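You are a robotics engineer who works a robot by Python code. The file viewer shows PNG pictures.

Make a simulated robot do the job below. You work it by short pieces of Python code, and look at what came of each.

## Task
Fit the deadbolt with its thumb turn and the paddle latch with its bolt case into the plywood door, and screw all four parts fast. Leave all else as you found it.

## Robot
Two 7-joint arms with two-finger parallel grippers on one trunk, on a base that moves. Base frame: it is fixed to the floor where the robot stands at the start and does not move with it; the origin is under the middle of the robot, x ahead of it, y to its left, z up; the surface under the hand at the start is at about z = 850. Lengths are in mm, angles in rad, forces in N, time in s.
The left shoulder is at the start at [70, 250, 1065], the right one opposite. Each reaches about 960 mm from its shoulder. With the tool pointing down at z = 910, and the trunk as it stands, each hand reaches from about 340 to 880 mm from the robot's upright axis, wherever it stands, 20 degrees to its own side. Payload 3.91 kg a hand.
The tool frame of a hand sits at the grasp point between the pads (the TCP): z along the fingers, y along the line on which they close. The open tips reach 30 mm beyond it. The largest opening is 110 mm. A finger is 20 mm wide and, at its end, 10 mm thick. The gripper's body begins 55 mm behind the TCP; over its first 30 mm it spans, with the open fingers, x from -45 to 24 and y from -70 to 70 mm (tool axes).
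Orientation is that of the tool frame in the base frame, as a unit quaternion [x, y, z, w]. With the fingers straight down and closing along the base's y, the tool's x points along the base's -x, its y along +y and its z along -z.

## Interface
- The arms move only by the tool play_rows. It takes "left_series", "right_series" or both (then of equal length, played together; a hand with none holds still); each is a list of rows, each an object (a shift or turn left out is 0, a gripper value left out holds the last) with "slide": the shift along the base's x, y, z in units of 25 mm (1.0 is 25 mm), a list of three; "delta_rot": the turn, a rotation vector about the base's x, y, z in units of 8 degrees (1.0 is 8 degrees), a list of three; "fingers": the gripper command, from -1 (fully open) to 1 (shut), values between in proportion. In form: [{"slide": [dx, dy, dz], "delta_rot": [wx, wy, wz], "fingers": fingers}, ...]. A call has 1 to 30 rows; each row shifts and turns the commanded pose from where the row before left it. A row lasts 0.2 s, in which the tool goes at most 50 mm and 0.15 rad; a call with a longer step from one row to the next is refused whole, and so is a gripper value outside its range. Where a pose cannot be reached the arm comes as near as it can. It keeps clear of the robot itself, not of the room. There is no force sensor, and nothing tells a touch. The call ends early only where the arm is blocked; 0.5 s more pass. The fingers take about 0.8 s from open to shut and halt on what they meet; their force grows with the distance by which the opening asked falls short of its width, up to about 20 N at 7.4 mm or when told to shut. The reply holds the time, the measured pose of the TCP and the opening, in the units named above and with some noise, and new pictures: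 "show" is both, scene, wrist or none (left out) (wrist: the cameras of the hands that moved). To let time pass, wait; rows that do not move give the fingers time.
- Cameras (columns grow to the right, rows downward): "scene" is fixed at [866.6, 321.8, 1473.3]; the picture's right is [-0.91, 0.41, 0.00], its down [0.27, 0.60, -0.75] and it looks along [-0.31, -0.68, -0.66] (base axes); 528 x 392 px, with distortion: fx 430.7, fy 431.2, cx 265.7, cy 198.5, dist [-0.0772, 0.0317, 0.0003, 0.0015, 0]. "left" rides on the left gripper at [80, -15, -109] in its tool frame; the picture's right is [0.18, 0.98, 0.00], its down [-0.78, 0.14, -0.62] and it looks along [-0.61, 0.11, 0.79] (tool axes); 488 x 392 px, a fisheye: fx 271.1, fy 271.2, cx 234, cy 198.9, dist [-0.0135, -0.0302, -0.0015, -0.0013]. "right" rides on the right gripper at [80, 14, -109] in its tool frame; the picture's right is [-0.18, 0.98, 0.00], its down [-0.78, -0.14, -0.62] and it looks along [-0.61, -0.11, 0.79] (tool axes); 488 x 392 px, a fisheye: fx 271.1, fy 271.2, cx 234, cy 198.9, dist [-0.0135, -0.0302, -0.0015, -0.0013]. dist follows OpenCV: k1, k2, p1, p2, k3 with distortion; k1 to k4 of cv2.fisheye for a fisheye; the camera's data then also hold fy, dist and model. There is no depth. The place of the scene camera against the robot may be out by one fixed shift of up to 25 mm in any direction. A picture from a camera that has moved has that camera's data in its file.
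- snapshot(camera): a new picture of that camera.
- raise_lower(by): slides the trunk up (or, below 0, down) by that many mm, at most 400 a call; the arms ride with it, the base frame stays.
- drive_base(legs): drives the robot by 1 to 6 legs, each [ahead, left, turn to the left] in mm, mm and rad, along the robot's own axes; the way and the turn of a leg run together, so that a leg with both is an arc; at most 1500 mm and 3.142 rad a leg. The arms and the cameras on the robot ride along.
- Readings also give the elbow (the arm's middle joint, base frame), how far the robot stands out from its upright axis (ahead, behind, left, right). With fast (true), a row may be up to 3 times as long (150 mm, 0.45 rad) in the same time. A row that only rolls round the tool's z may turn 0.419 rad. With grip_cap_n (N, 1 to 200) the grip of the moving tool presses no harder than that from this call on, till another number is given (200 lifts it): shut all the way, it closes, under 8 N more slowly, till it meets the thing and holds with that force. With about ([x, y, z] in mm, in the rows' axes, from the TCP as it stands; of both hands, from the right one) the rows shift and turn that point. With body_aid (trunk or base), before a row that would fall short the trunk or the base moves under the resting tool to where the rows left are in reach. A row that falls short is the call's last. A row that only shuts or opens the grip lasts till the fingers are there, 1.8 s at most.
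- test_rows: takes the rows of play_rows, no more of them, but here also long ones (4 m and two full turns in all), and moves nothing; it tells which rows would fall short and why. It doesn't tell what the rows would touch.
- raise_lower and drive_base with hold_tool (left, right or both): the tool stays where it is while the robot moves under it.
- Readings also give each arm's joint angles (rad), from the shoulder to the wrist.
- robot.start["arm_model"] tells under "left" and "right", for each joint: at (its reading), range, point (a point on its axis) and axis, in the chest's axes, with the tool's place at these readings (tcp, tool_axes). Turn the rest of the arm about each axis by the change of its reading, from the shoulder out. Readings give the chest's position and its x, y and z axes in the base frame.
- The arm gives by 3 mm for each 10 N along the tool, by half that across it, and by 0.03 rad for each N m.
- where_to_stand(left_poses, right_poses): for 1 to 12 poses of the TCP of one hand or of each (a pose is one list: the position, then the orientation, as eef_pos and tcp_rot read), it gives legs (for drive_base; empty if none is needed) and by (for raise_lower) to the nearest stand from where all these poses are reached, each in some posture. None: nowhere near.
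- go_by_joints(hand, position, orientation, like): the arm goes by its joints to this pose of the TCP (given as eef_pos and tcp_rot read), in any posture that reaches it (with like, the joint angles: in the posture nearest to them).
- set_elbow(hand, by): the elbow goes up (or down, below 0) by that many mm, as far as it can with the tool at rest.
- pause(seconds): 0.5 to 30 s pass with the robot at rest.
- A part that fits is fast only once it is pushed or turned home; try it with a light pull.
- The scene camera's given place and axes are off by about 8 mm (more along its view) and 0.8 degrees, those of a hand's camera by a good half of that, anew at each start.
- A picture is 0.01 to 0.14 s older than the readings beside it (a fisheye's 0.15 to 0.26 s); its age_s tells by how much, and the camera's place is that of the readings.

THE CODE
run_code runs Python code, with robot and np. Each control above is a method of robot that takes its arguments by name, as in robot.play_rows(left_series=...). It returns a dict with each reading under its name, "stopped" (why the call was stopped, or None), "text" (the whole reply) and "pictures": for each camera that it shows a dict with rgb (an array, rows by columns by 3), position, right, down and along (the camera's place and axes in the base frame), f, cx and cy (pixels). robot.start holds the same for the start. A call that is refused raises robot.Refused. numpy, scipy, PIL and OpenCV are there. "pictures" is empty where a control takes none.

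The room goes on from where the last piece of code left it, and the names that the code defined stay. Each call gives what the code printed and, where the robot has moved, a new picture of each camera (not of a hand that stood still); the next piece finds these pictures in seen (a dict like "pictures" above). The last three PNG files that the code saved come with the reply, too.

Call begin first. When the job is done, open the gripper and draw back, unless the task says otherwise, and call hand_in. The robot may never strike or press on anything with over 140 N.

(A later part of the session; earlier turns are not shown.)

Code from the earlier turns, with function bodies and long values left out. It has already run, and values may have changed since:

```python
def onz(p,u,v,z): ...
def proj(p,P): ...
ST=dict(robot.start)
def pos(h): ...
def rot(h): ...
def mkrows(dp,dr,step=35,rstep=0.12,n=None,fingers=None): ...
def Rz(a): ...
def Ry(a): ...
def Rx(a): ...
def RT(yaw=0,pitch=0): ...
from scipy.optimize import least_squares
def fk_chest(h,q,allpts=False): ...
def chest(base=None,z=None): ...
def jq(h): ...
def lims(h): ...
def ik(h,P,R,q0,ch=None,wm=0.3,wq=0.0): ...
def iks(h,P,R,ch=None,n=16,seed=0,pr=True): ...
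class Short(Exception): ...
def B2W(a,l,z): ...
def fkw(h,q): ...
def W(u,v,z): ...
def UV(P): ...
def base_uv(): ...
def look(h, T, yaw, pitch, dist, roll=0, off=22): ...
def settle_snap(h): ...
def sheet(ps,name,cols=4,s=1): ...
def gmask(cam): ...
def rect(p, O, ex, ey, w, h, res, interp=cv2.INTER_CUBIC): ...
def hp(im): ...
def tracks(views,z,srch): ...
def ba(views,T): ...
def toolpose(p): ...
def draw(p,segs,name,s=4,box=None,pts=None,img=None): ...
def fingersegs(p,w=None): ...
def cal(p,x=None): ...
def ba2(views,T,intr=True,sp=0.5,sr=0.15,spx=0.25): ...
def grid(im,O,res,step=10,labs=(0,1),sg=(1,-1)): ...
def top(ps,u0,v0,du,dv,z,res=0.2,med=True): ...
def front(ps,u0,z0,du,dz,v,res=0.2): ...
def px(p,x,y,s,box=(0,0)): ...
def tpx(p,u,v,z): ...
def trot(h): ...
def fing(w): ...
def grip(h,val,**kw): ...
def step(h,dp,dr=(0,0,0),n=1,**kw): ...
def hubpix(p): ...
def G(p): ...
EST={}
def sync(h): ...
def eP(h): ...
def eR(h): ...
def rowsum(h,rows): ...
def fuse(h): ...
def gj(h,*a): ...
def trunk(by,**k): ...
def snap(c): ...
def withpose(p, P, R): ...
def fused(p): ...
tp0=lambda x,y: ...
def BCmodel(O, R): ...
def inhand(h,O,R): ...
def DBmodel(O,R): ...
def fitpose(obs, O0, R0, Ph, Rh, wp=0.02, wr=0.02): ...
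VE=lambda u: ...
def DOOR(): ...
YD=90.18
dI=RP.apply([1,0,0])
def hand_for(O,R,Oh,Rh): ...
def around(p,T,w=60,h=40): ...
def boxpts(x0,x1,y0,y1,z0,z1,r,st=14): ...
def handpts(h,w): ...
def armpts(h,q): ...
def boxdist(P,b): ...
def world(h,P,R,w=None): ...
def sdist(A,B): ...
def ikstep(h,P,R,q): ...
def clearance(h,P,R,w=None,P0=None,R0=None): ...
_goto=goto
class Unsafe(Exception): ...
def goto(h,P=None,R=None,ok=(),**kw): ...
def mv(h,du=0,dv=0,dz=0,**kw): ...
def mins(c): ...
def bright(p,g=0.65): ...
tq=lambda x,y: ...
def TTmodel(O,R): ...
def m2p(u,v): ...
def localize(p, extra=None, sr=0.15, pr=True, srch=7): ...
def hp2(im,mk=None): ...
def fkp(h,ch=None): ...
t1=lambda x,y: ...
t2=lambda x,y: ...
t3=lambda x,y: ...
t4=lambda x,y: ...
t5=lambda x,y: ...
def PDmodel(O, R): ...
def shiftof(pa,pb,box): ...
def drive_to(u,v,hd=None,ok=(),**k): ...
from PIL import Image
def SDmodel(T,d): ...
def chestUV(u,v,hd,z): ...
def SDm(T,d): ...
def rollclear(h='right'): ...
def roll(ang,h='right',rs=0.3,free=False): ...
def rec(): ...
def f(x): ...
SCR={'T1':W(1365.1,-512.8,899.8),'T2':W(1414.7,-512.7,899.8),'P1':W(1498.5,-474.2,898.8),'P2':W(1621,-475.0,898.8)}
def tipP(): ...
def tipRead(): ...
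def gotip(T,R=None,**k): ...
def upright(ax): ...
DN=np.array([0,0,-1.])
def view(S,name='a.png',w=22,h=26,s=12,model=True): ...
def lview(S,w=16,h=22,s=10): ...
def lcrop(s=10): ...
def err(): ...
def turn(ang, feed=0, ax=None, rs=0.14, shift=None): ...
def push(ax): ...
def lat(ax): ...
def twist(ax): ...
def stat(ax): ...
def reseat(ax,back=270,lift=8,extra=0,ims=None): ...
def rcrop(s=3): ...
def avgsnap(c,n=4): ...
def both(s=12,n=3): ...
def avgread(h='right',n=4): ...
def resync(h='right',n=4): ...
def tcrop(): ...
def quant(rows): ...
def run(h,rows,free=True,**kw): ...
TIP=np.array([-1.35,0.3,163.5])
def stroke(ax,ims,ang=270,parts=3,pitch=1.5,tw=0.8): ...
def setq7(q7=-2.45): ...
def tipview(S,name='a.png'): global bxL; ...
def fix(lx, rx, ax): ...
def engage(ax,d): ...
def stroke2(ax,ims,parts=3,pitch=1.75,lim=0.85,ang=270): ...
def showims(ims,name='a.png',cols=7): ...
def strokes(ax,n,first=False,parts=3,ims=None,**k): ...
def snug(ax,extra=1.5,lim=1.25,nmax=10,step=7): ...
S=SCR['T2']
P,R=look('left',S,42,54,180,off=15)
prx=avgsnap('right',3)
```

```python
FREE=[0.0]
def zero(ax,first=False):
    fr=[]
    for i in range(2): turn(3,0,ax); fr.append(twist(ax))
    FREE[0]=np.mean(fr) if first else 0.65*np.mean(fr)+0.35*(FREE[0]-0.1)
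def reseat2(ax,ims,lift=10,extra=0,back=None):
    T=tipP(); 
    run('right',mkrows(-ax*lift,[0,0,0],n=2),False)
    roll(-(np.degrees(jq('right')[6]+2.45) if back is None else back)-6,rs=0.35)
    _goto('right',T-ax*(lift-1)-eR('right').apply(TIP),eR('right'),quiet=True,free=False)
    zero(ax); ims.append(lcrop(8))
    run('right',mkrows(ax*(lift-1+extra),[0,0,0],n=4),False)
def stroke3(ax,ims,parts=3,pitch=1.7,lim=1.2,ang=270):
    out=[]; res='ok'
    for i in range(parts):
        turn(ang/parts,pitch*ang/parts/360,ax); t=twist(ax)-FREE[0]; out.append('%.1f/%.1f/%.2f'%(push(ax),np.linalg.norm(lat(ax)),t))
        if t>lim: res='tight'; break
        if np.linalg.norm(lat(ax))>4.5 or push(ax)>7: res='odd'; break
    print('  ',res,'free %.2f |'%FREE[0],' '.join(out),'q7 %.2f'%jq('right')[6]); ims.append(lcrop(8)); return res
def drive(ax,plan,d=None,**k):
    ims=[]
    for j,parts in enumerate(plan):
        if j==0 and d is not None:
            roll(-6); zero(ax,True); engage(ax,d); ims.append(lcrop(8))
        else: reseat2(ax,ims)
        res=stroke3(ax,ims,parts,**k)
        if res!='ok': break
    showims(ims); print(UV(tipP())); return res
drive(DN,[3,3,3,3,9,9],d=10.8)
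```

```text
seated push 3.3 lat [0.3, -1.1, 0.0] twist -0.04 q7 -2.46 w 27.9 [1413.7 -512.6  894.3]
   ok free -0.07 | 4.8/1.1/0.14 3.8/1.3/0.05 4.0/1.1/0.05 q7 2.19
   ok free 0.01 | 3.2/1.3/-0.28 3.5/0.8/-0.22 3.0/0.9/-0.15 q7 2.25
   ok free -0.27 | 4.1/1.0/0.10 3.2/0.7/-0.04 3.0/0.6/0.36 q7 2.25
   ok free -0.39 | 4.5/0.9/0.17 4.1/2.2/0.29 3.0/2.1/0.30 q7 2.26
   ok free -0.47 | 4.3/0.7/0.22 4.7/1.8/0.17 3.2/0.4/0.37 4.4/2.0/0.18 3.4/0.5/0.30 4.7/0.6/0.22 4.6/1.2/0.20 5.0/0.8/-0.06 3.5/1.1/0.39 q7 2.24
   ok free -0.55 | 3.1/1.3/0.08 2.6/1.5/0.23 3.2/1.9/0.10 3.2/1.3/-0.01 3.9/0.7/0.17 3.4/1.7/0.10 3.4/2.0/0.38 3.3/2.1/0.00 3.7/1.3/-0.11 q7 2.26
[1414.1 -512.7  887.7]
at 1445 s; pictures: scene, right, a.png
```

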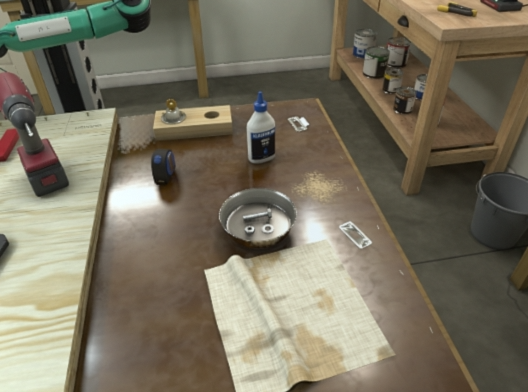

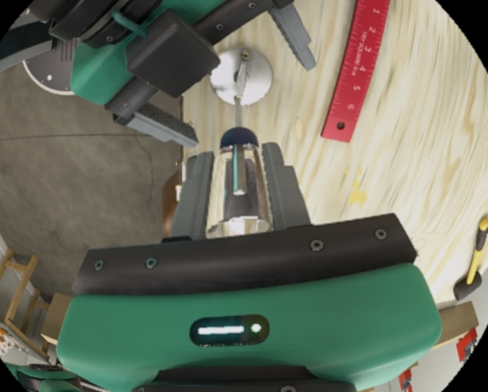

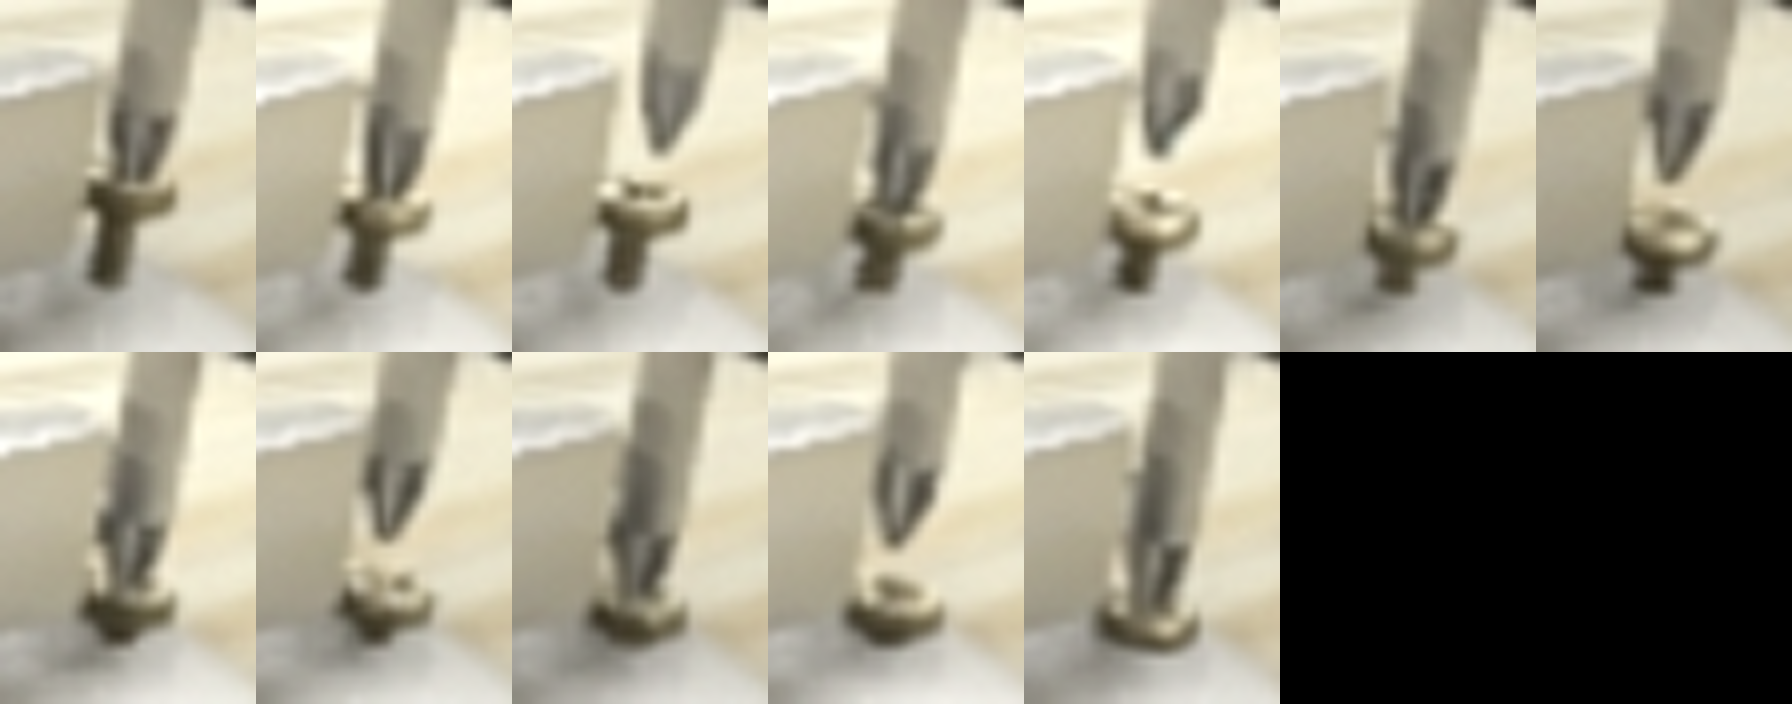

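```python
turn(0.01,0.8,DN)
drive(DN,[12,12],pitch=1.2)
```

```text
ok free -0.73 | 4.7/1.8/0.21 4.7/1.5/0.44 5.1/1.0/0.37 5.1/0.4/0.51 3.6/1.8/0.19 4.8/0.7/0.30 5.0/1.5/0.49 4.9/1.4/0.49 5.0/0.9/0.35 4.6/0.8/0.32 4.6/1.3/0.15 5.9/1.4/0.65 q7 2.24
   tight free -1.04 | 5.1/2.7/0.74 4.4/0.7/1.32 q7 -1.62
[1414.3 -512.6  885.5]
at 1476 s; pictures: scene, right, a.png
```

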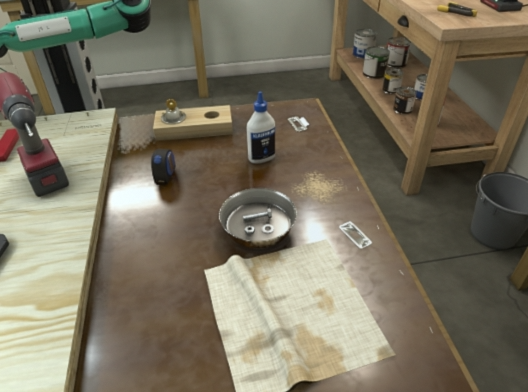

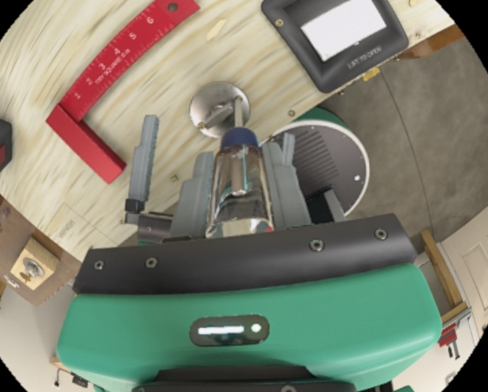

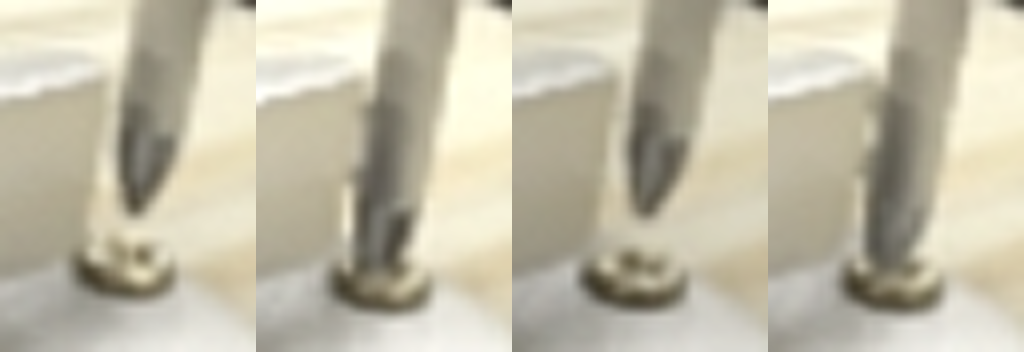

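```python
def liftoff(ax,d=40):
    turn(-3,0,ax); run('right',mkrows(-ax*12,[0,0,0],n=3),False); run('right',mkrows(-ax*(d-12),[0,0,0],step=15),False)
    EST['right']['R']=rot('right'); EST['right']['vr']=0.02; EST['right']['v']=0.5; fuse('right')
liftoff(DN,48)
S=SCR['T1']+W(-0.8,0,0)
P,R=look('left',S,38,54,180,off=15)
print(mins(clearance('left',P,R)))
goto('left',P,R,step=20)
gotip(S+[0,0,35],upright(DN),step=25); setq7()
gotip(S+[0,0,17],upright(DN),step=10,ok=('thumb',)); print(rollclear(),stat(DN),jq('left').round(2))
bxL=around(snap('left'),S+[0,0,6],22,32)
a=lcrop(12)
prx=avgsnap('right',3); b=draw(cal(prx),[],None,12,box=(220,270,280,334),img=bright(prx,0.85));Image.fromarray(np.hstack([a,b])).save('a.png')
```

```text
{'hands': 31, 'door': 54, 'square': 67, 'stock': 57, 'thumb': 28}
left est [1329.7 -521.2  964.7] read-est [ 0.9  0.1 -0.5] rot 0.13 w 109.9
right est [1364.3 -511.6 1097.9] read-est [-0.6 -0.1 -0.5] rot 0.11 w 27.9
right est [1363.7 -512.2 1080.8] read-est [ 0.3 -0.9  0.7] rot 0.27 w 27.9
{'hands': 32, 'table': 68, 'door': 32, 'thumb': 4} push 0.7 lat [-0.1, -0.2, 0.0] twist -0.07 q7 -2.45 w 27.9 [ 0.9  0.6 -1.4  1.8  0.5 -0.6  0.6]
at 1485 s; pictures: scene, right, left, a.png
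```

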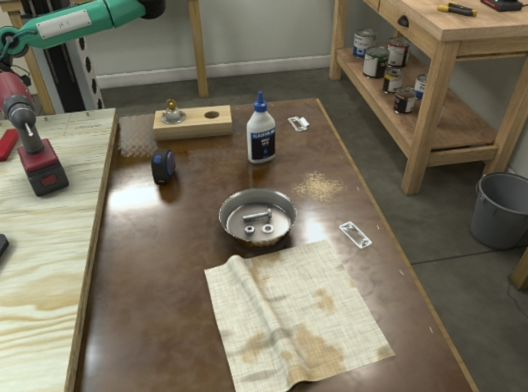

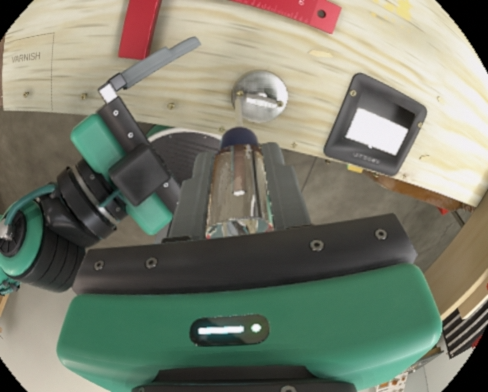

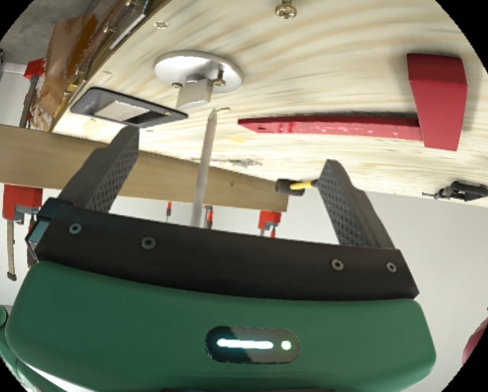

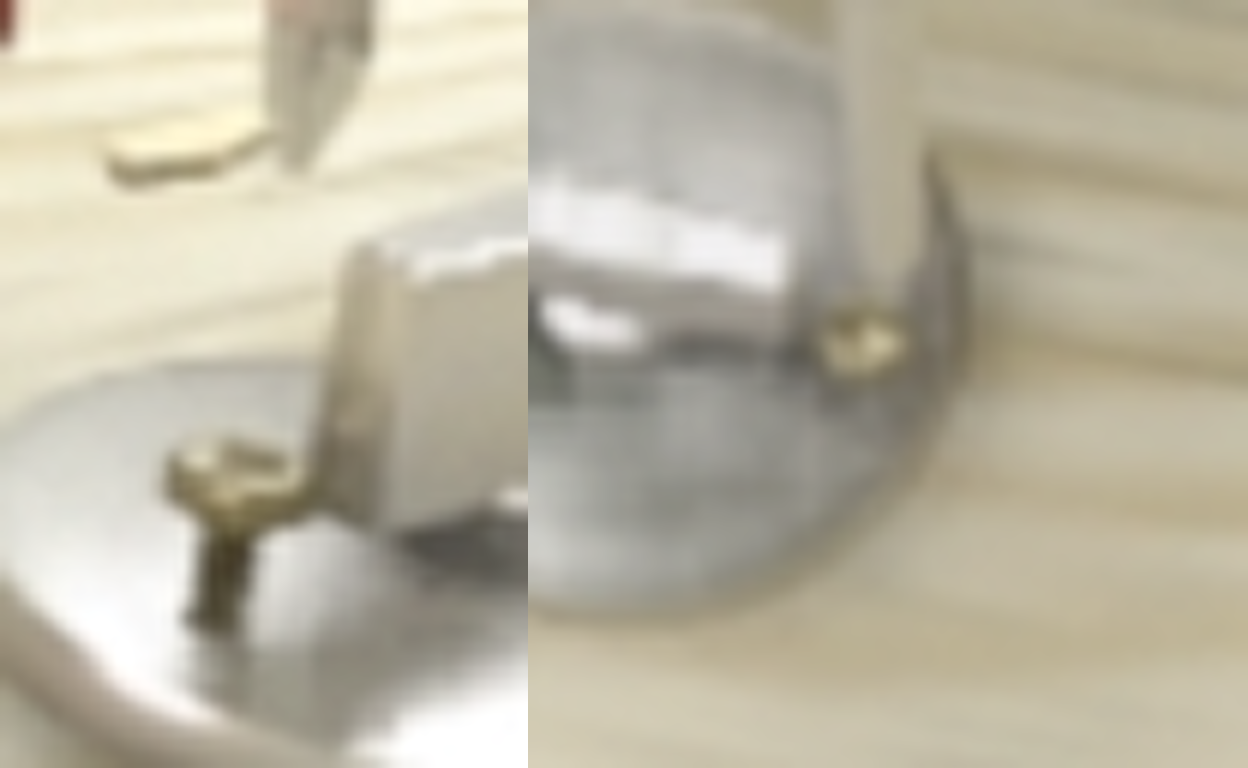

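```python
fix(0.3,-1.9,DN)
run('right',mkrows([0,0,-12],[0,0,0],n=4),False); print(stat(DN))
tipview(S);
```

```text
fix [1.72, 0.92, -0.0] cond 0.38
push 0.2 lat [2.0, -0.4, 0.0] twist -0.07 q7 -2.45 w 27.9
at 1487 s; pictures: scene, right, a.png
```

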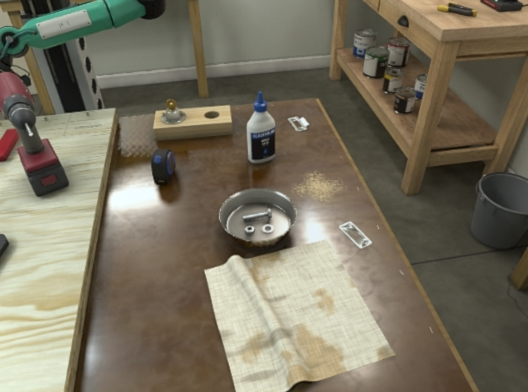

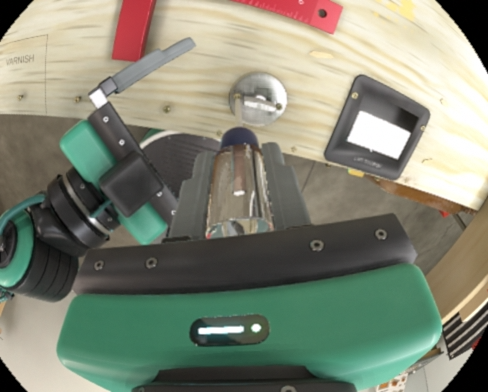

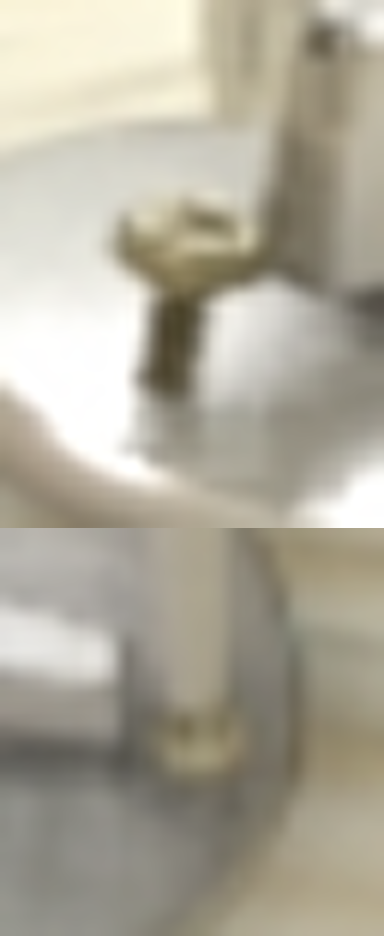

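```python
fix(-0.9,0.6,DN)
bxL=(bxL[0],bxL[1]-3,bxL[2],bxL[3]-3)
drive(DN,[3,3,3,3,3,6],d=10.6,pitch=1.85)
```

```text
fix [-0.76, 0.56, -0.0] cond 0.39
seated push 4.7 lat [-0.4, -0.6, 0.0] twist 0.12 q7 -2.47 w 27.9 [1365.  -511.4  894.7]
   ok free 0.09 | 3.4/0.6/0.18 4.4/1.3/0.05 2.3/0.9/-0.02 q7 2.16
   ok free 0.07 | 3.8/0.6/-0.03 4.5/1.5/-0.03 5.2/1.4/-0.01 q7 2.25
   ok free -0.05 | 3.4/1.7/0.20 4.2/0.4/0.17 3.1/1.4/0.22 q7 2.25
   ok free -0.01 | 4.1/0.9/0.15 4.9/0.4/0.09 3.7/0.1/0.06 q7 2.25
   ok free -0.02 | 4.6/1.3/0.28 4.6/2.0/0.18 4.8/1.7/0.19 q7 2.24
   ok free -0.38 | 3.8/0.8/-0.16 4.4/1.9/0.35 3.3/0.3/0.57 3.2/0.6/0.33 4.1/0.7/0.41 4.8/0.9/0.94 q7 2.23
[1365.1 -511.3  886. ]
at 1583 s; pictures: scene, right, a.png
```

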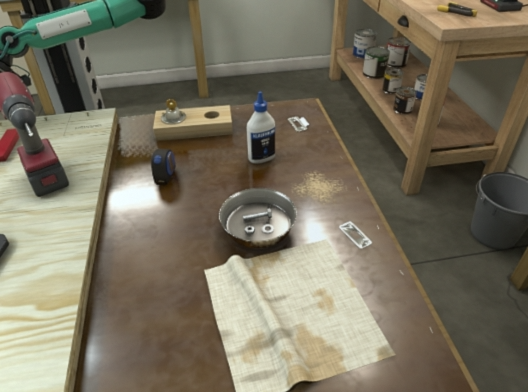

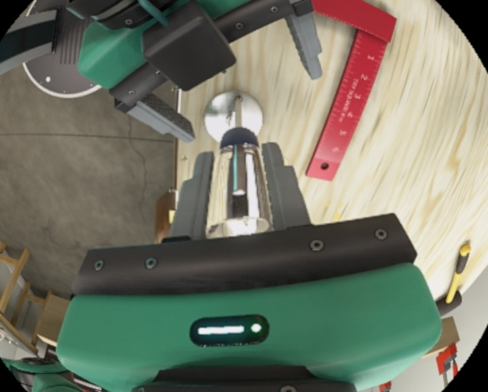

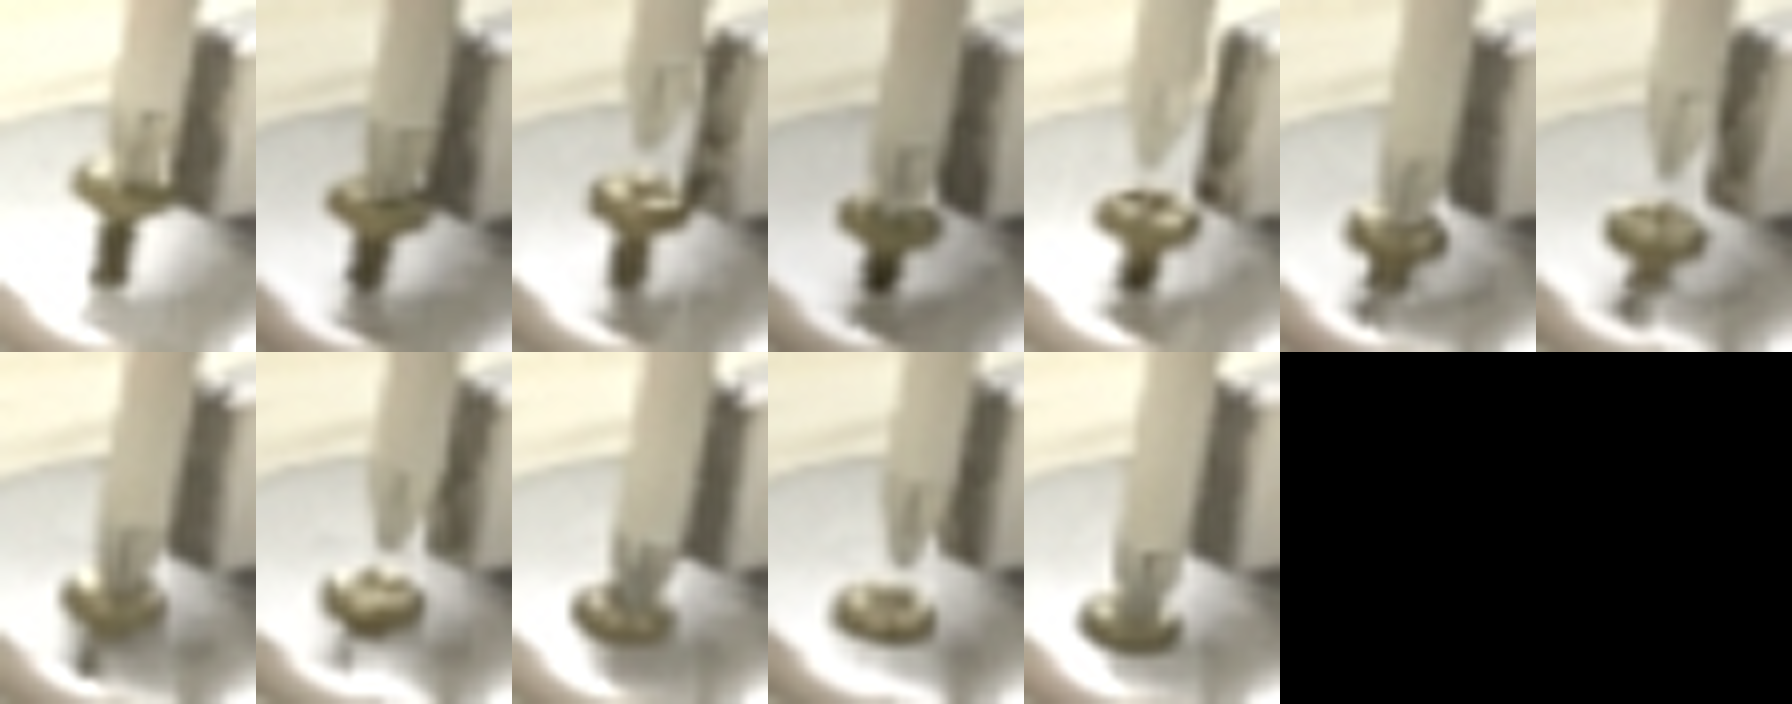

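```python
turn(0.01,0.3,DN,shift=W(-0.4,0.5,0))
drive(DN,[18],pitch=1.0,lim=1.25)
```

```text
tight free -0.51 | 5.8/0.2/0.25 5.8/0.4/0.76 5.8/0.7/1.47 q7 -1.61
[1364.6 -510.7  885.7]
at 1593 s; pictures: scene, right, a.png
```

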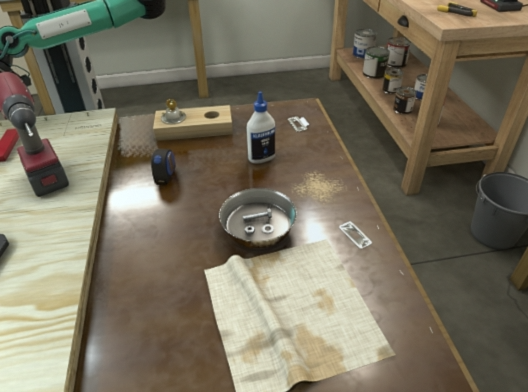

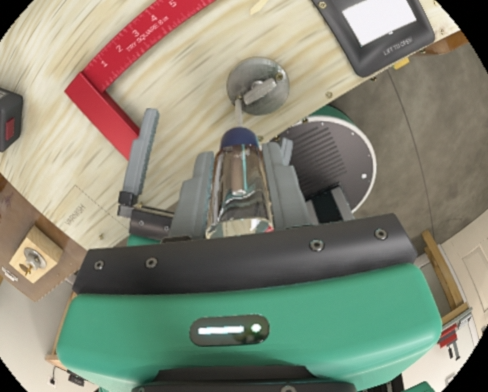

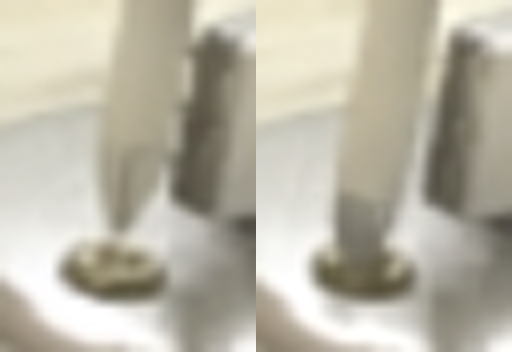

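```python
liftoff(DN,60)
SCR.update({'D1':W(1369.3,-586,866.7),'D2':W(1410.9,-586,866.7),'B1':W(1514.5,-586,867),'B2':W(1605.5,-586,867)})
print(UV(dI))
ps=snap('scene')
for xy in((203,96),(150,82),(300,70),(100,88)): print(xy,UV(onz(ps,xy[0],xy[1],0)))
for b in((1300,-1400,80,1150),(1330,-1400,70,1150),(1300,-1450,70,1100),(1300,-1350,80,1250)):
    ch=chestUV(*b); print(b)
    for k in('D1','B2'):
        RRh=RT(YD,90)
        for q0 in([1.0,0.8,-1.2,1.8,-0.5,0.8,1.0],[1.0,0.8,-1.2,1.8,2.3,-0.8,0.]):
            q,e,er,m=ik('right',SCR[k]-dI*163.5,RRh*Rz(0),np.array(q0),ch); print(k,'R',q.round(2),round(e,1),round(m,2),UV(ch[1]@fk_chest('right',q,True)[2][3]+ch[0]))
        for yaw in(25,):
            P,R=look('left',SCR[k],yaw,55,180,off=15)
            q,e,er,m=ik('left',P,R,jq('left'),ch); print('  L',yaw,q.round(2),round(e,1),round(m,2),UV(ch[1]@fk_chest('left',q,True)[2][3]+ch[0]),UV(P))
```

```text
[-0.  1.  0.]
(203, 96) [  742.  -2279.2     0. ]
(150, 82) [ 1129.1 -2575.5     0. ]
(300, 70) [  -37.2 -2582.9     0. ]
(100, 88) [ 1499.1 -2547.5     0. ]
(1300, -1400, 80, 1150)
D1 R [ 0.6  0.2 -1.1  1.6 -0.8 -0.9  1.4] 0.0 0.6 [ 1654.3 -1173.2   820.6]
D1 R [ 0.6  0.2 -1.1  1.6 -0.8 -0.9  1.4] 0.0 0.6 [ 1654.3 -1173.2   820.6]
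  L 25 [ 1.1  0.5 -1.   1.2  1.5 -0.9 -0.5] 0.0 0.86 [ 960.1 -938.   990.2] [1332.2 -586.8  931.3]
B2 R [ 0.3  0.4 -0.5  1.8 -0.5 -0.4  1. ] 0.0 0.76 [ 1729.3 -1283.1   802.4]
B2 R [ 0.7  0.7 -1.2  1.8  2.4  0.8 -1.4] 0.0 0.49 [ 1844.1 -1218.5   922.5]
  L 25 [ 1.4 -0.  -1.5  0.7  1.9 -0.6 -0.5] 0.0 0.38 [1162.1 -907.9 1083.2] [1568.4 -586.8  931.6]
(1330, -1400, 70, 1150)
D1 R [ 0.9  0.  -1.6  1.5 -0.7 -1.1  1.6] 0.0 0.44 [ 1690.2 -1122.5   906.3]
D1 R [ 0.7  0.  -1.3  1.5  2.3  1.  -1.6] 0.0 0.42 [ 1666.6 -1162.    857.1]
  L 25 [ 1.   0.8 -0.9  1.4  1.5 -0.8 -0.5] 0.0 1.1 [ 944.8 -925.2  992.2] [1332.2 -586.8  931.3]
B2 R [ 0.5  0.3 -0.8  1.6 -0.6 -0.5  1.1] 0.0 0.7 [ 1748.4 -1277.8   814.4]
B2 R [ 0.4  0.2 -0.6  1.6 -0.5 -0.4  0.8] 0.0 0.6 [ 1706.7 -1288.6   793.1]
  L 25 [ 1.1  0.3 -1.   1.1  1.2 -0.8 -0.3] 0.0 0.71 [1139.1 -881.5  997.1] [1568.4 -586.8  931.6]
(1300, -1450, 70, 1100)
D1 R [ 1.1  0.1 -1.6  1.4 -0.6 -1.   1.7] 0.0 0.45 [ 1677.1 -1143.8   905.9]
D1 R [ 1.1  0.1 -1.6  1.4 -0.6 -1.   1.7] 0.0 0.45 [ 1677.  -1143.9   905.7]
  L 25 [ 1.1  0.7 -0.9  1.2  1.5 -0.9 -0.5] 0.0 1.06 [ 970.1 -941.1  967.9] [1332.2 -586.8  931.3]
B2 R [ 0.6  0.2 -0.7  1.5 -0.3 -0.4  0.8] 0.0 0.64 [ 1712.6 -1284.6   783.5]
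B2 R [ 0.6  0.2 -0.6  1.5 -0.3 -0.4  0.7] 0.0 0.6 [ 1695.8 -1287.1   774.3]
  L 25 [ 1.4  0.2 -1.2  0.7  1.6 -0.7 -0.5] 0.0 0.59 [1167.  -915.9 1025. ] [1568.4 -586.8  931.6]
(1300, -1350, 80, 1250)
D1 R [ 0.4  0.2 -1.1  1.6 -1.2 -0.8  1.6] 0.0 0.6 [ 1643.  -1189.8   885. ]
D1 R [ 0.4  0.2 -1.1  1.6  2.   0.9 -1.6] 0.0 0.61 [ 1647.  -1185.2   887.7]
  L 25 [ 0.9  0.5 -1.   1.3  1.4 -0.7 -0.5] 0.0 0.9 [ 939.5 -924.6 1037.1] [1332.2 -586.8  931.3]
B2 R [ 0.2  0.5 -0.7  1.7 -1.2 -0.4  1.7] 0.0 0.85 [ 1752.  -1278.2   905.2]
B2 R [ 0.3  0.6 -0.9  1.7  2.   0.6 -1.3] 0.0 0.85 [ 1798.2 -1247.7   942.1]
  L 25 [ 1.2  0.  -1.5  0.8  1.6 -0.4 -0.4] 0.0 0.43 [1136.9 -868.4 1121. ] [1568.4 -586.8  931.6]
at 1596 s; pictures: scene, right
```

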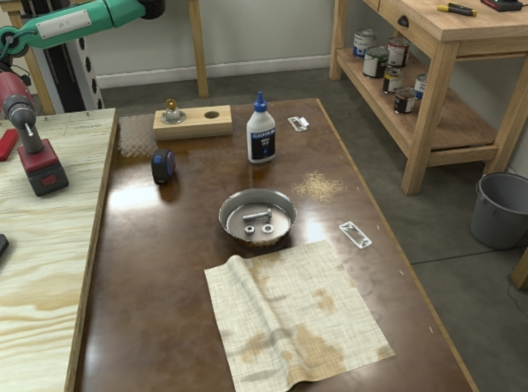

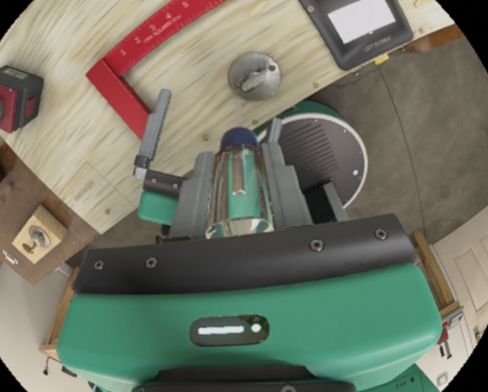

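```python
goto('left',eP('left')+W(-110,-30,150),eR('left'),step=25)
gotip(W(1450,-500,1060),step=25); setq7(0.8)
drive_to(1300,-1430,75)
print(UV(pos('left')),UV(pos('right')),jq('right').round(2))
RH=RT(YD,90)
print(UV(eR('right').apply([-1,0,0])),mins(clearance('right',W(1500,-820,1150),RT(YD,0))))
goto('right',W(1500,-820,1180),RT(YD,0),step=25)
goto('right',W(1450,-830,1130),RT(YD,45),step=25,rstep=0.08); print(jq('right').round(2),UV(ST['right_elbow']))
goto('right',W(1420,-830,1110),RH,step=25,rstep=0.08); print(jq('right').round(2),UV(ST['right_elbow']),ST['chest position'])
```

```text
left est [1219.8 -551.  1115.3] read-est [0.  0.1 0.4] rot 0.03 w 109.9
right est [1450.  -497.8 1223. ] read-est [-0.1  0.4 -0.4] rot 0.00 w 27.9
base [ 1299.1 -1433.3    75.6] stopped None []
[1313.6 -845.  1114.3] [1549.7 -829.8 1224.1] [ 1.6  0.4 -1.4  1.5  1.6 -1.8  0.8]
[-0.  1. -0.] {}
right est [1500.4 -820.2 1179.5] read-est [ 0.2 -0.1 -0.3] rot 0.07 w 27.9
right est [1449.3 -831.1 1129.6] read-est [-0.4 -0.6 -0.2] rot 0.03 w 27.9
[ 1.4  0.4 -1.6  1.9  0.6 -1.3  1.4] [ 1793.9 -1107.2  1272.2]
UNSAFE right {'hands': np.float64(-12.1)}
Traceback (most recent call last):
  File "code170", line 9, in <module>
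    goto('right',W(1420,-830,1110),RH,step=25,rstep=0.08); print(jq('right').round(2),UV(ST['right_elbow']),ST['chest position'])
    ~~~~^^^^^^^^^^^^^^^^^^^^^^^^^^^^^^^^^^^^^^^^^^^^^^^^^
  File "code62", line 46, in goto
    if bad: print('UNSAFE',h,bad); raise Unsafe()
                                   ^^^^^^^^^^^^^^
Unsafe
at 1608 s; pictures: scene, right, left
```

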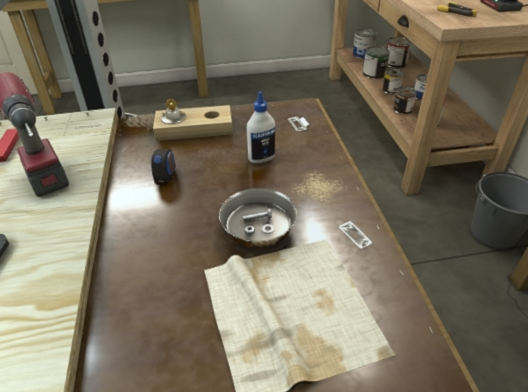

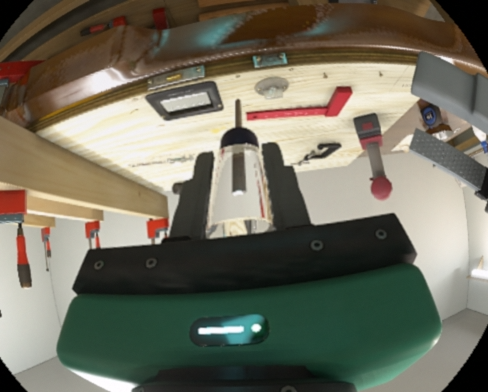

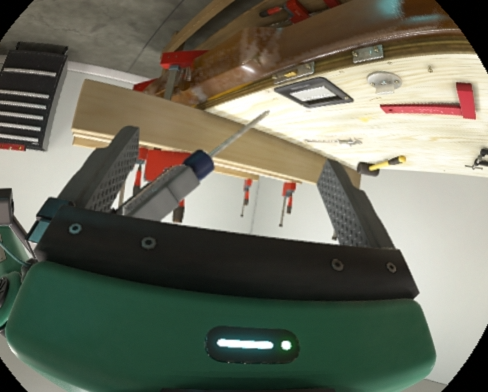

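```python
goto('left',W(1180,-760,1200),RT(25,50),step=25)
goto('right',W(1420,-830,1110),RH,step=25,rstep=0.08); print(jq('right').round(2),UV(ST['right_elbow']),ST['chest position'])
trunk(-205)
print(UV(pos('left')),UV(pos('right')),UV(ST['left_elbow']),UV(ST['right_elbow']),ST['chest position'])
AX=dI/np.linalg.norm(dI)
S=SCR['D2']
gotip(S-AX*60,RH,step=20); print(jq('right').round(2),UV(ST['right_elbow']))
P,R=look('left',S,25,55,185,off=15)
print(mins(clearance('left',P,R)),rollclear())
```

```text
left est [1180.6 -759.5 1199.9] read-est [ 0.2  0.2 -0.1] rot 0.04 w 109.9
right est [1420.2 -829.2 1110.2] read-est [0.1 0.4 0.1] rot 0.01 w 27.9
[ 1.2  0.4 -1.8  1.9 -0.5 -1.4  1.8] [ 1770.2 -1119.5  1183.7] [888.7, -1712.9, 1339.2]
[1182.3 -758.9  997.2] [1421.4 -830.1  905.9] [  759.7 -1058.1  1105.2] [ 1770.4 -1120.6   980.6] [888.5, -1715.0, 1136.3]
right est [1412.9 -809.3  864.8] read-est [ 0.7  0.1 -0.4] rot 0.16 w 27.9
[ 1.1  0.3 -1.8  1.8 -0.6 -1.3  1.8] [ 1753.6 -1118.1   961.2]
{'hands': 43, 'table': 59, 'door': 23, 'thumb': -5} {'table': 58}
at 1617 s; pictures: scene, right, left
```

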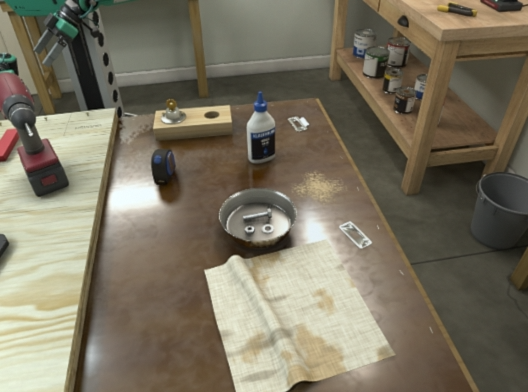

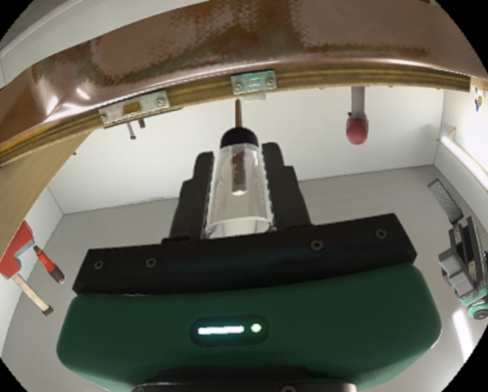

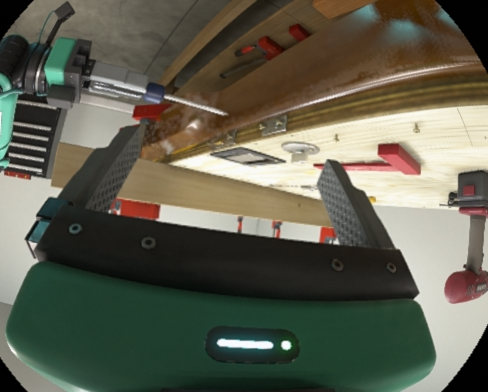

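```python
P,R=look('left',S,20,63,180,off=8)
print(mins(clearance('left',P+[0,0,30],R)))
goto('left',P+[0,0,30],R,step=25)
goto('left',P,R,step=10); print(jq('left').round(2),UV(ST['left_elbow']))
print(rollclear())
setq7()
print(jq('right').round(2),'cam dir',UV(eR('right').apply([1,0,0])))
gotip(S-AX*12,upright(AX),step=12,ok=('table','door')); print(rollclear(),stat(AX))
bxL=around(snap('left'),S-AX*3,32,22)
a=lcrop(12)
prx=avgsnap('right',3); b=draw(cal(prx),[],None,12,box=(220,276,280,320),img=bright(prx,0.7));Image.fromarray(np.hstack([a,b])).save('a.png')
```

```text
{'door': 66, 'thumb': 41}
left est [1371.  -585.3  975.7] read-est [-0.  -0.2 -0.4] rot 0.03 w 109.9
left est [1370.2 -584.5  946.7] read-est [-1.2 -0.  -0.4] rot 0.12 w 109.9
[ 1.2  0.6 -1.2  1.1  1.9 -0.7 -0.8] [ 973.3 -931.5 1020.2]
{'hands': 58, 'table': 58}
[ 1.5  0.1 -2.2  1.8 -0.3 -1.5 -2. ] cam dir [-0.9  0.   0.4]
right est [1409.3 -761.   866.9] read-est [-0.7  0.5 -0.2] rot 0.13 w 27.9
{'hands': 55, 'table': 17, 'door': 24, 'thumb': 54} push -0.5 lat [-1.0, -0.0, -0.3] twist 0.04 q7 -2.03 w 27.9
at 1626 s; pictures: scene, right, left, a.png
```

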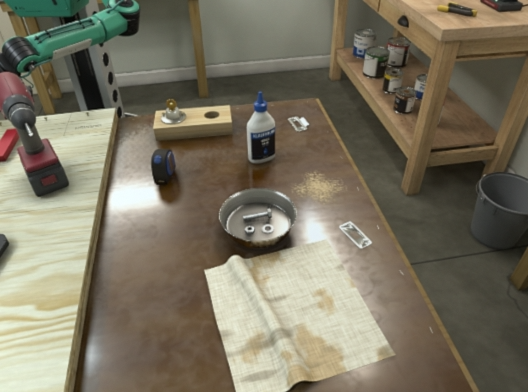

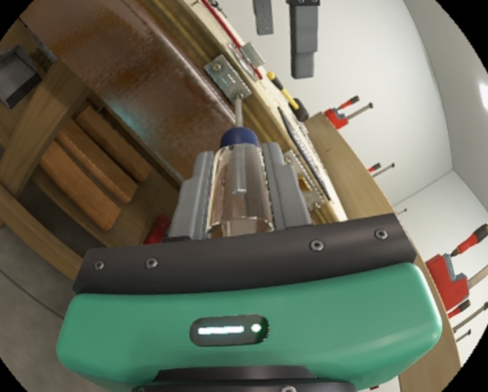

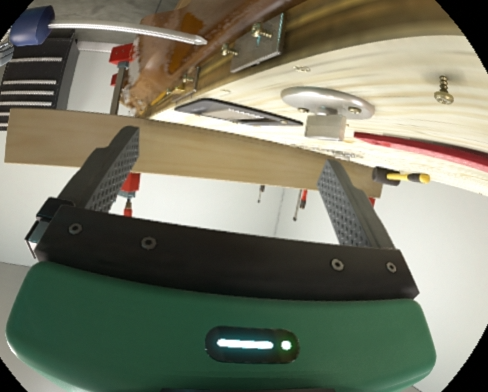

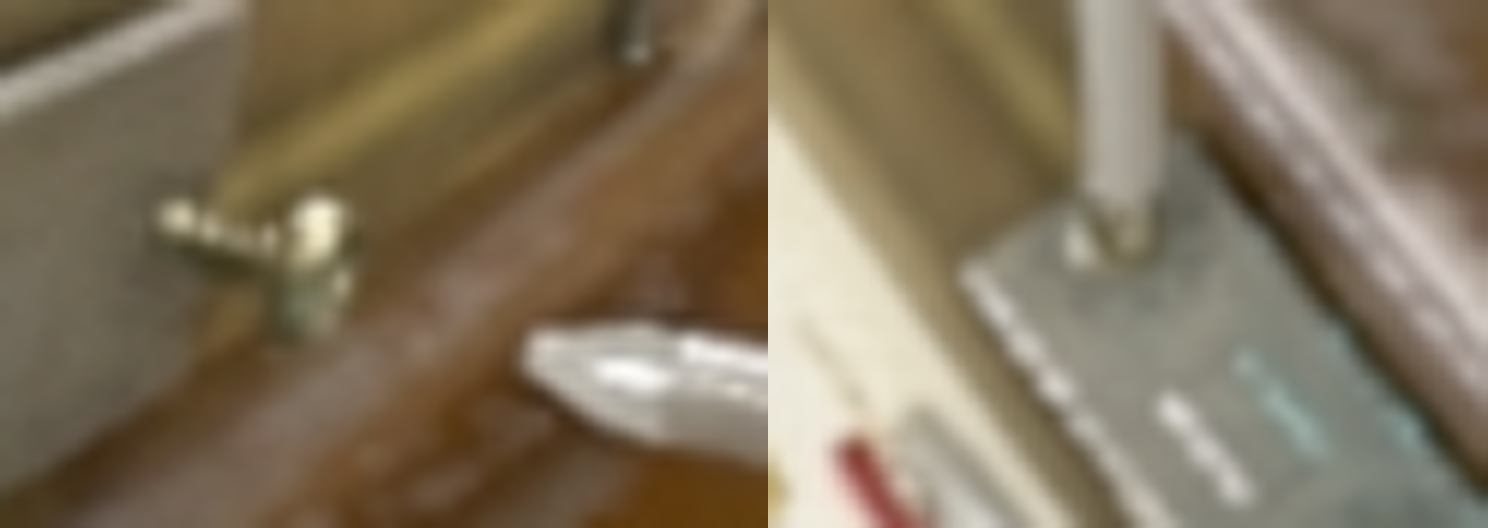

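```python
bxH=(220,276,280,320)
def meas(tipL,scrL,scrR,s=12):
    pl=cal(fused(snap('left'))); pr=snap('right'); Pr,Rr=toolpose(pr); pr=cal(pr); T=tipP(); Tr=Pr+Rr.apply(TIP)
    dl=-(np.array(scrL)-tipL)/s; _,u,v=px(pr,scrR[0],scrR[1],s,bxH[:2]); t=proj(pr,Tr); t=np.array([487-(234+(189+.5)/12-.5),t[1]]); dr=np.array([u,v])-t
    f=lambda d: np.r_[proj(pl,T+d)-proj(pl,T)-dl,(proj(pr,Tr+d)-proj(pr,Tr)-dr)*[1,0.5]]
    r=least_squares(f,np.zeros(3)); print('offset',np.round(UV(r.x),2).tolist(),'res',np.round(r.fun,2).tolist()); return r.x
def hview(S):
    global bxL
    bxL=around(snap('left'),S+AX*1,26,22)
    a=lcrop(12); prx=avgsnap('right',3); b=draw(cal(prx),[],None,12,box=bxH,img=bright(prx,0.7)); Image.fromarray(np.hstack([a,b])).save('a.png')
d=meas((522,350),(345,272),(1110-768,228))
run('right',mkrows(d-AX*5,[0,0,0],n=3),False); print(stat(AX),UV(tipP()),UV(ST['right_elbow']))
hview(S)
```

```text
offset [1.24, 10.78, 1.13] res [0.03, -0.13, 0.21, -0.12]
push 0.8 lat [0.7, 0.0, -1.7] twist -0.06 q7 -2.03 w 27.9 [1411.  -591.7  867.5] [ 1694.8 -1046.1  1094.1]
at 1628 s; pictures: scene, right, a.png
```

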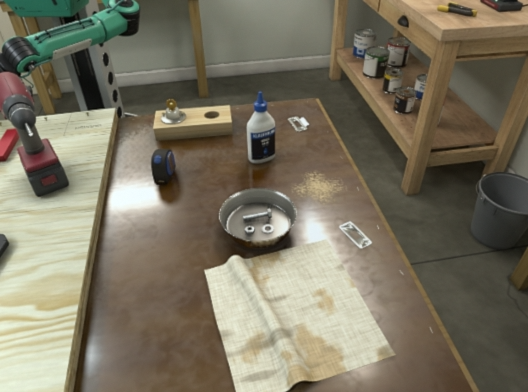

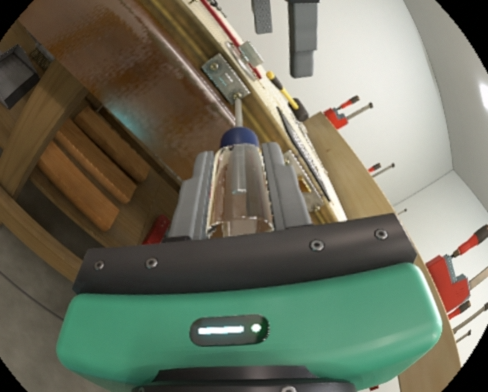

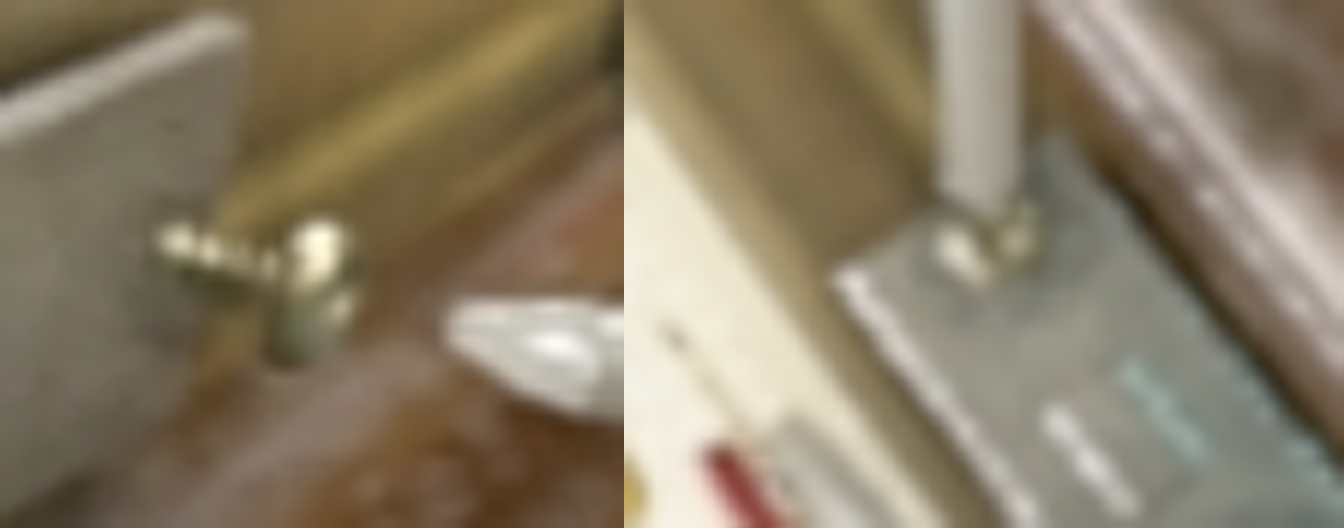

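```python
d1=meas((442,325),(345,295),(364,240))
turn(90,0,AX); print(stat(AX),jq('right').round(2),UV(eR('right').apply([1,0,0])))
hview(S)
```

```text
offset [-2.22, 4.86, 0.99] res [0.01, -0.07, 0.11, -0.07]
push 0.4 lat [2.5, 0.0, 0.2] twist 0.08 q7 -0.84 w 27.9 [ 1.1  0.3 -1.7  1.6 -0.6 -1.2 -0.8] [ 0.4 -0.   0.9]
at 1631 s; pictures: scene, right, a.png
```

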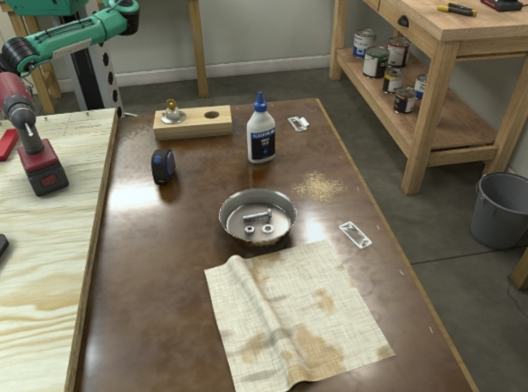

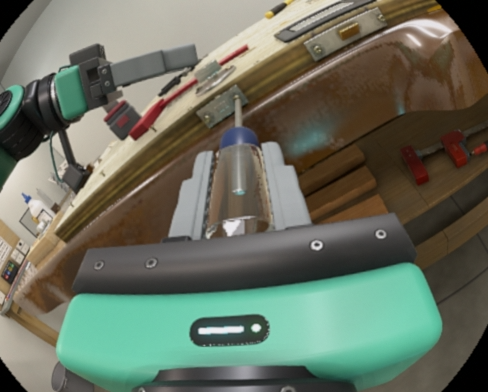

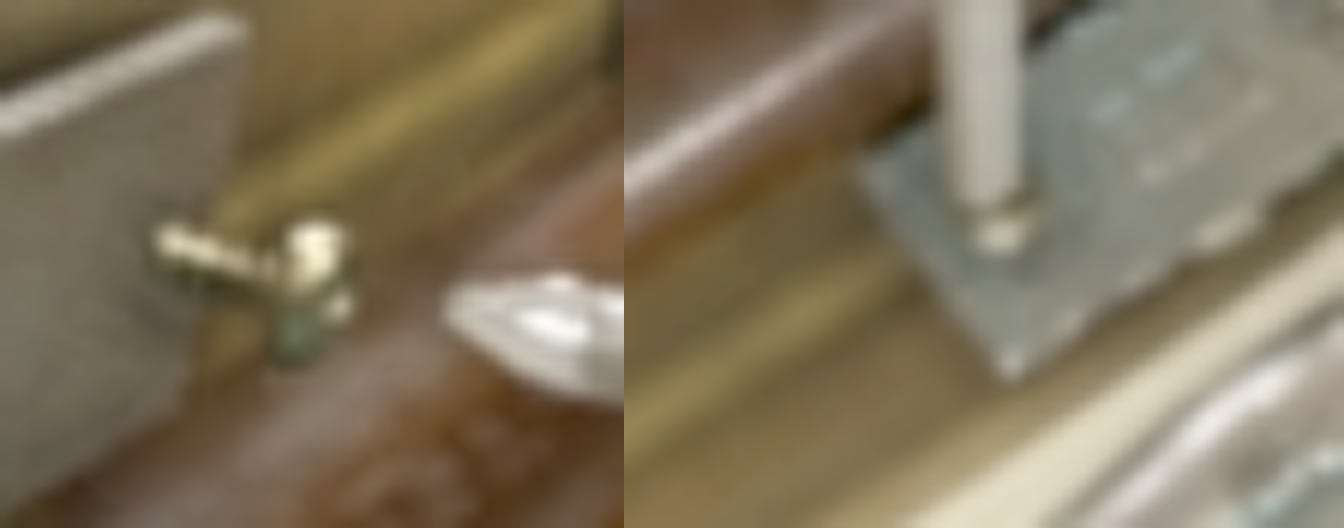

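```python
d2=meas((442,305),(345,295),(376,208))
d=(d1+d2)/2; gap=d@AX; print(gap)
run('right',mkrows((d-AX*gap)*0.85,[0,0,0],n=1),False)
turn(-90,0,AX); print(jq('right').round(2))
ROLL0=eR('right')
def reseat2(ax,ims,lift=10,extra=0,back=None):
    T=tipP(); 
    run('right',mkrows(-ax*lift,[0,0,0],n=2),False)
    b=np.degrees((ROLL0.inv()*eR('right')).as_rotvec()[2])%360
    if b>330: b-=360
    roll(-b-6,rs=0.35)
    _goto('right',T-ax*(lift-1)-eR('right').apply(TIP),eR('right'),quiet=True,free=False)
    zero(ax); ims.append(lcrop(8))
    run('right',mkrows(ax*(lift-1+extra),[0,0,0],n=4),False)
bxL=(bxL[0]+3,bxL[1]+7,bxL[0]+3+40,bxL[1]+7+30)
_showims=showims
def showims(ims,name='a.png',cols=None): _showims(ims,name,cols or 1900//ims[0].shape[1])
drive(AX,[3,3],d=gap+1.7+4.0,pitch=1.8); print(jq('right').round(2),UV(ST['right_elbow']))
```

```text
offset [-2.08, 4.7, -0.11] res [-0.0, 0.07, 0.04, 0.22]
4.784885270419799
[ 1.5  0.1 -2.2  1.6 -0.3 -1.4 -2. ]
seated push 4.2 lat [1.3, 0.0, -0.1] twist 0.09 q7 -2.07 w 27.9 [1409.  -581.1  867.7]
   ok free 0.13 | 4.0/1.8/0.32 3.3/3.2/0.07 3.7/2.3/0.22 q7 1.45
   ok free 0.17 | 6.0/1.1/0.09 4.5/2.7/0.11 3.1/3.2/-0.14 q7 1.47
[1408.8 -578.4  867.7]
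[ 0.4 -0.  -0.7  1.6 -0.8 -0.6  1.5] [ 1583.8 -1251.4   770.4]
at 1664 s; pictures: scene, right, a.png
```

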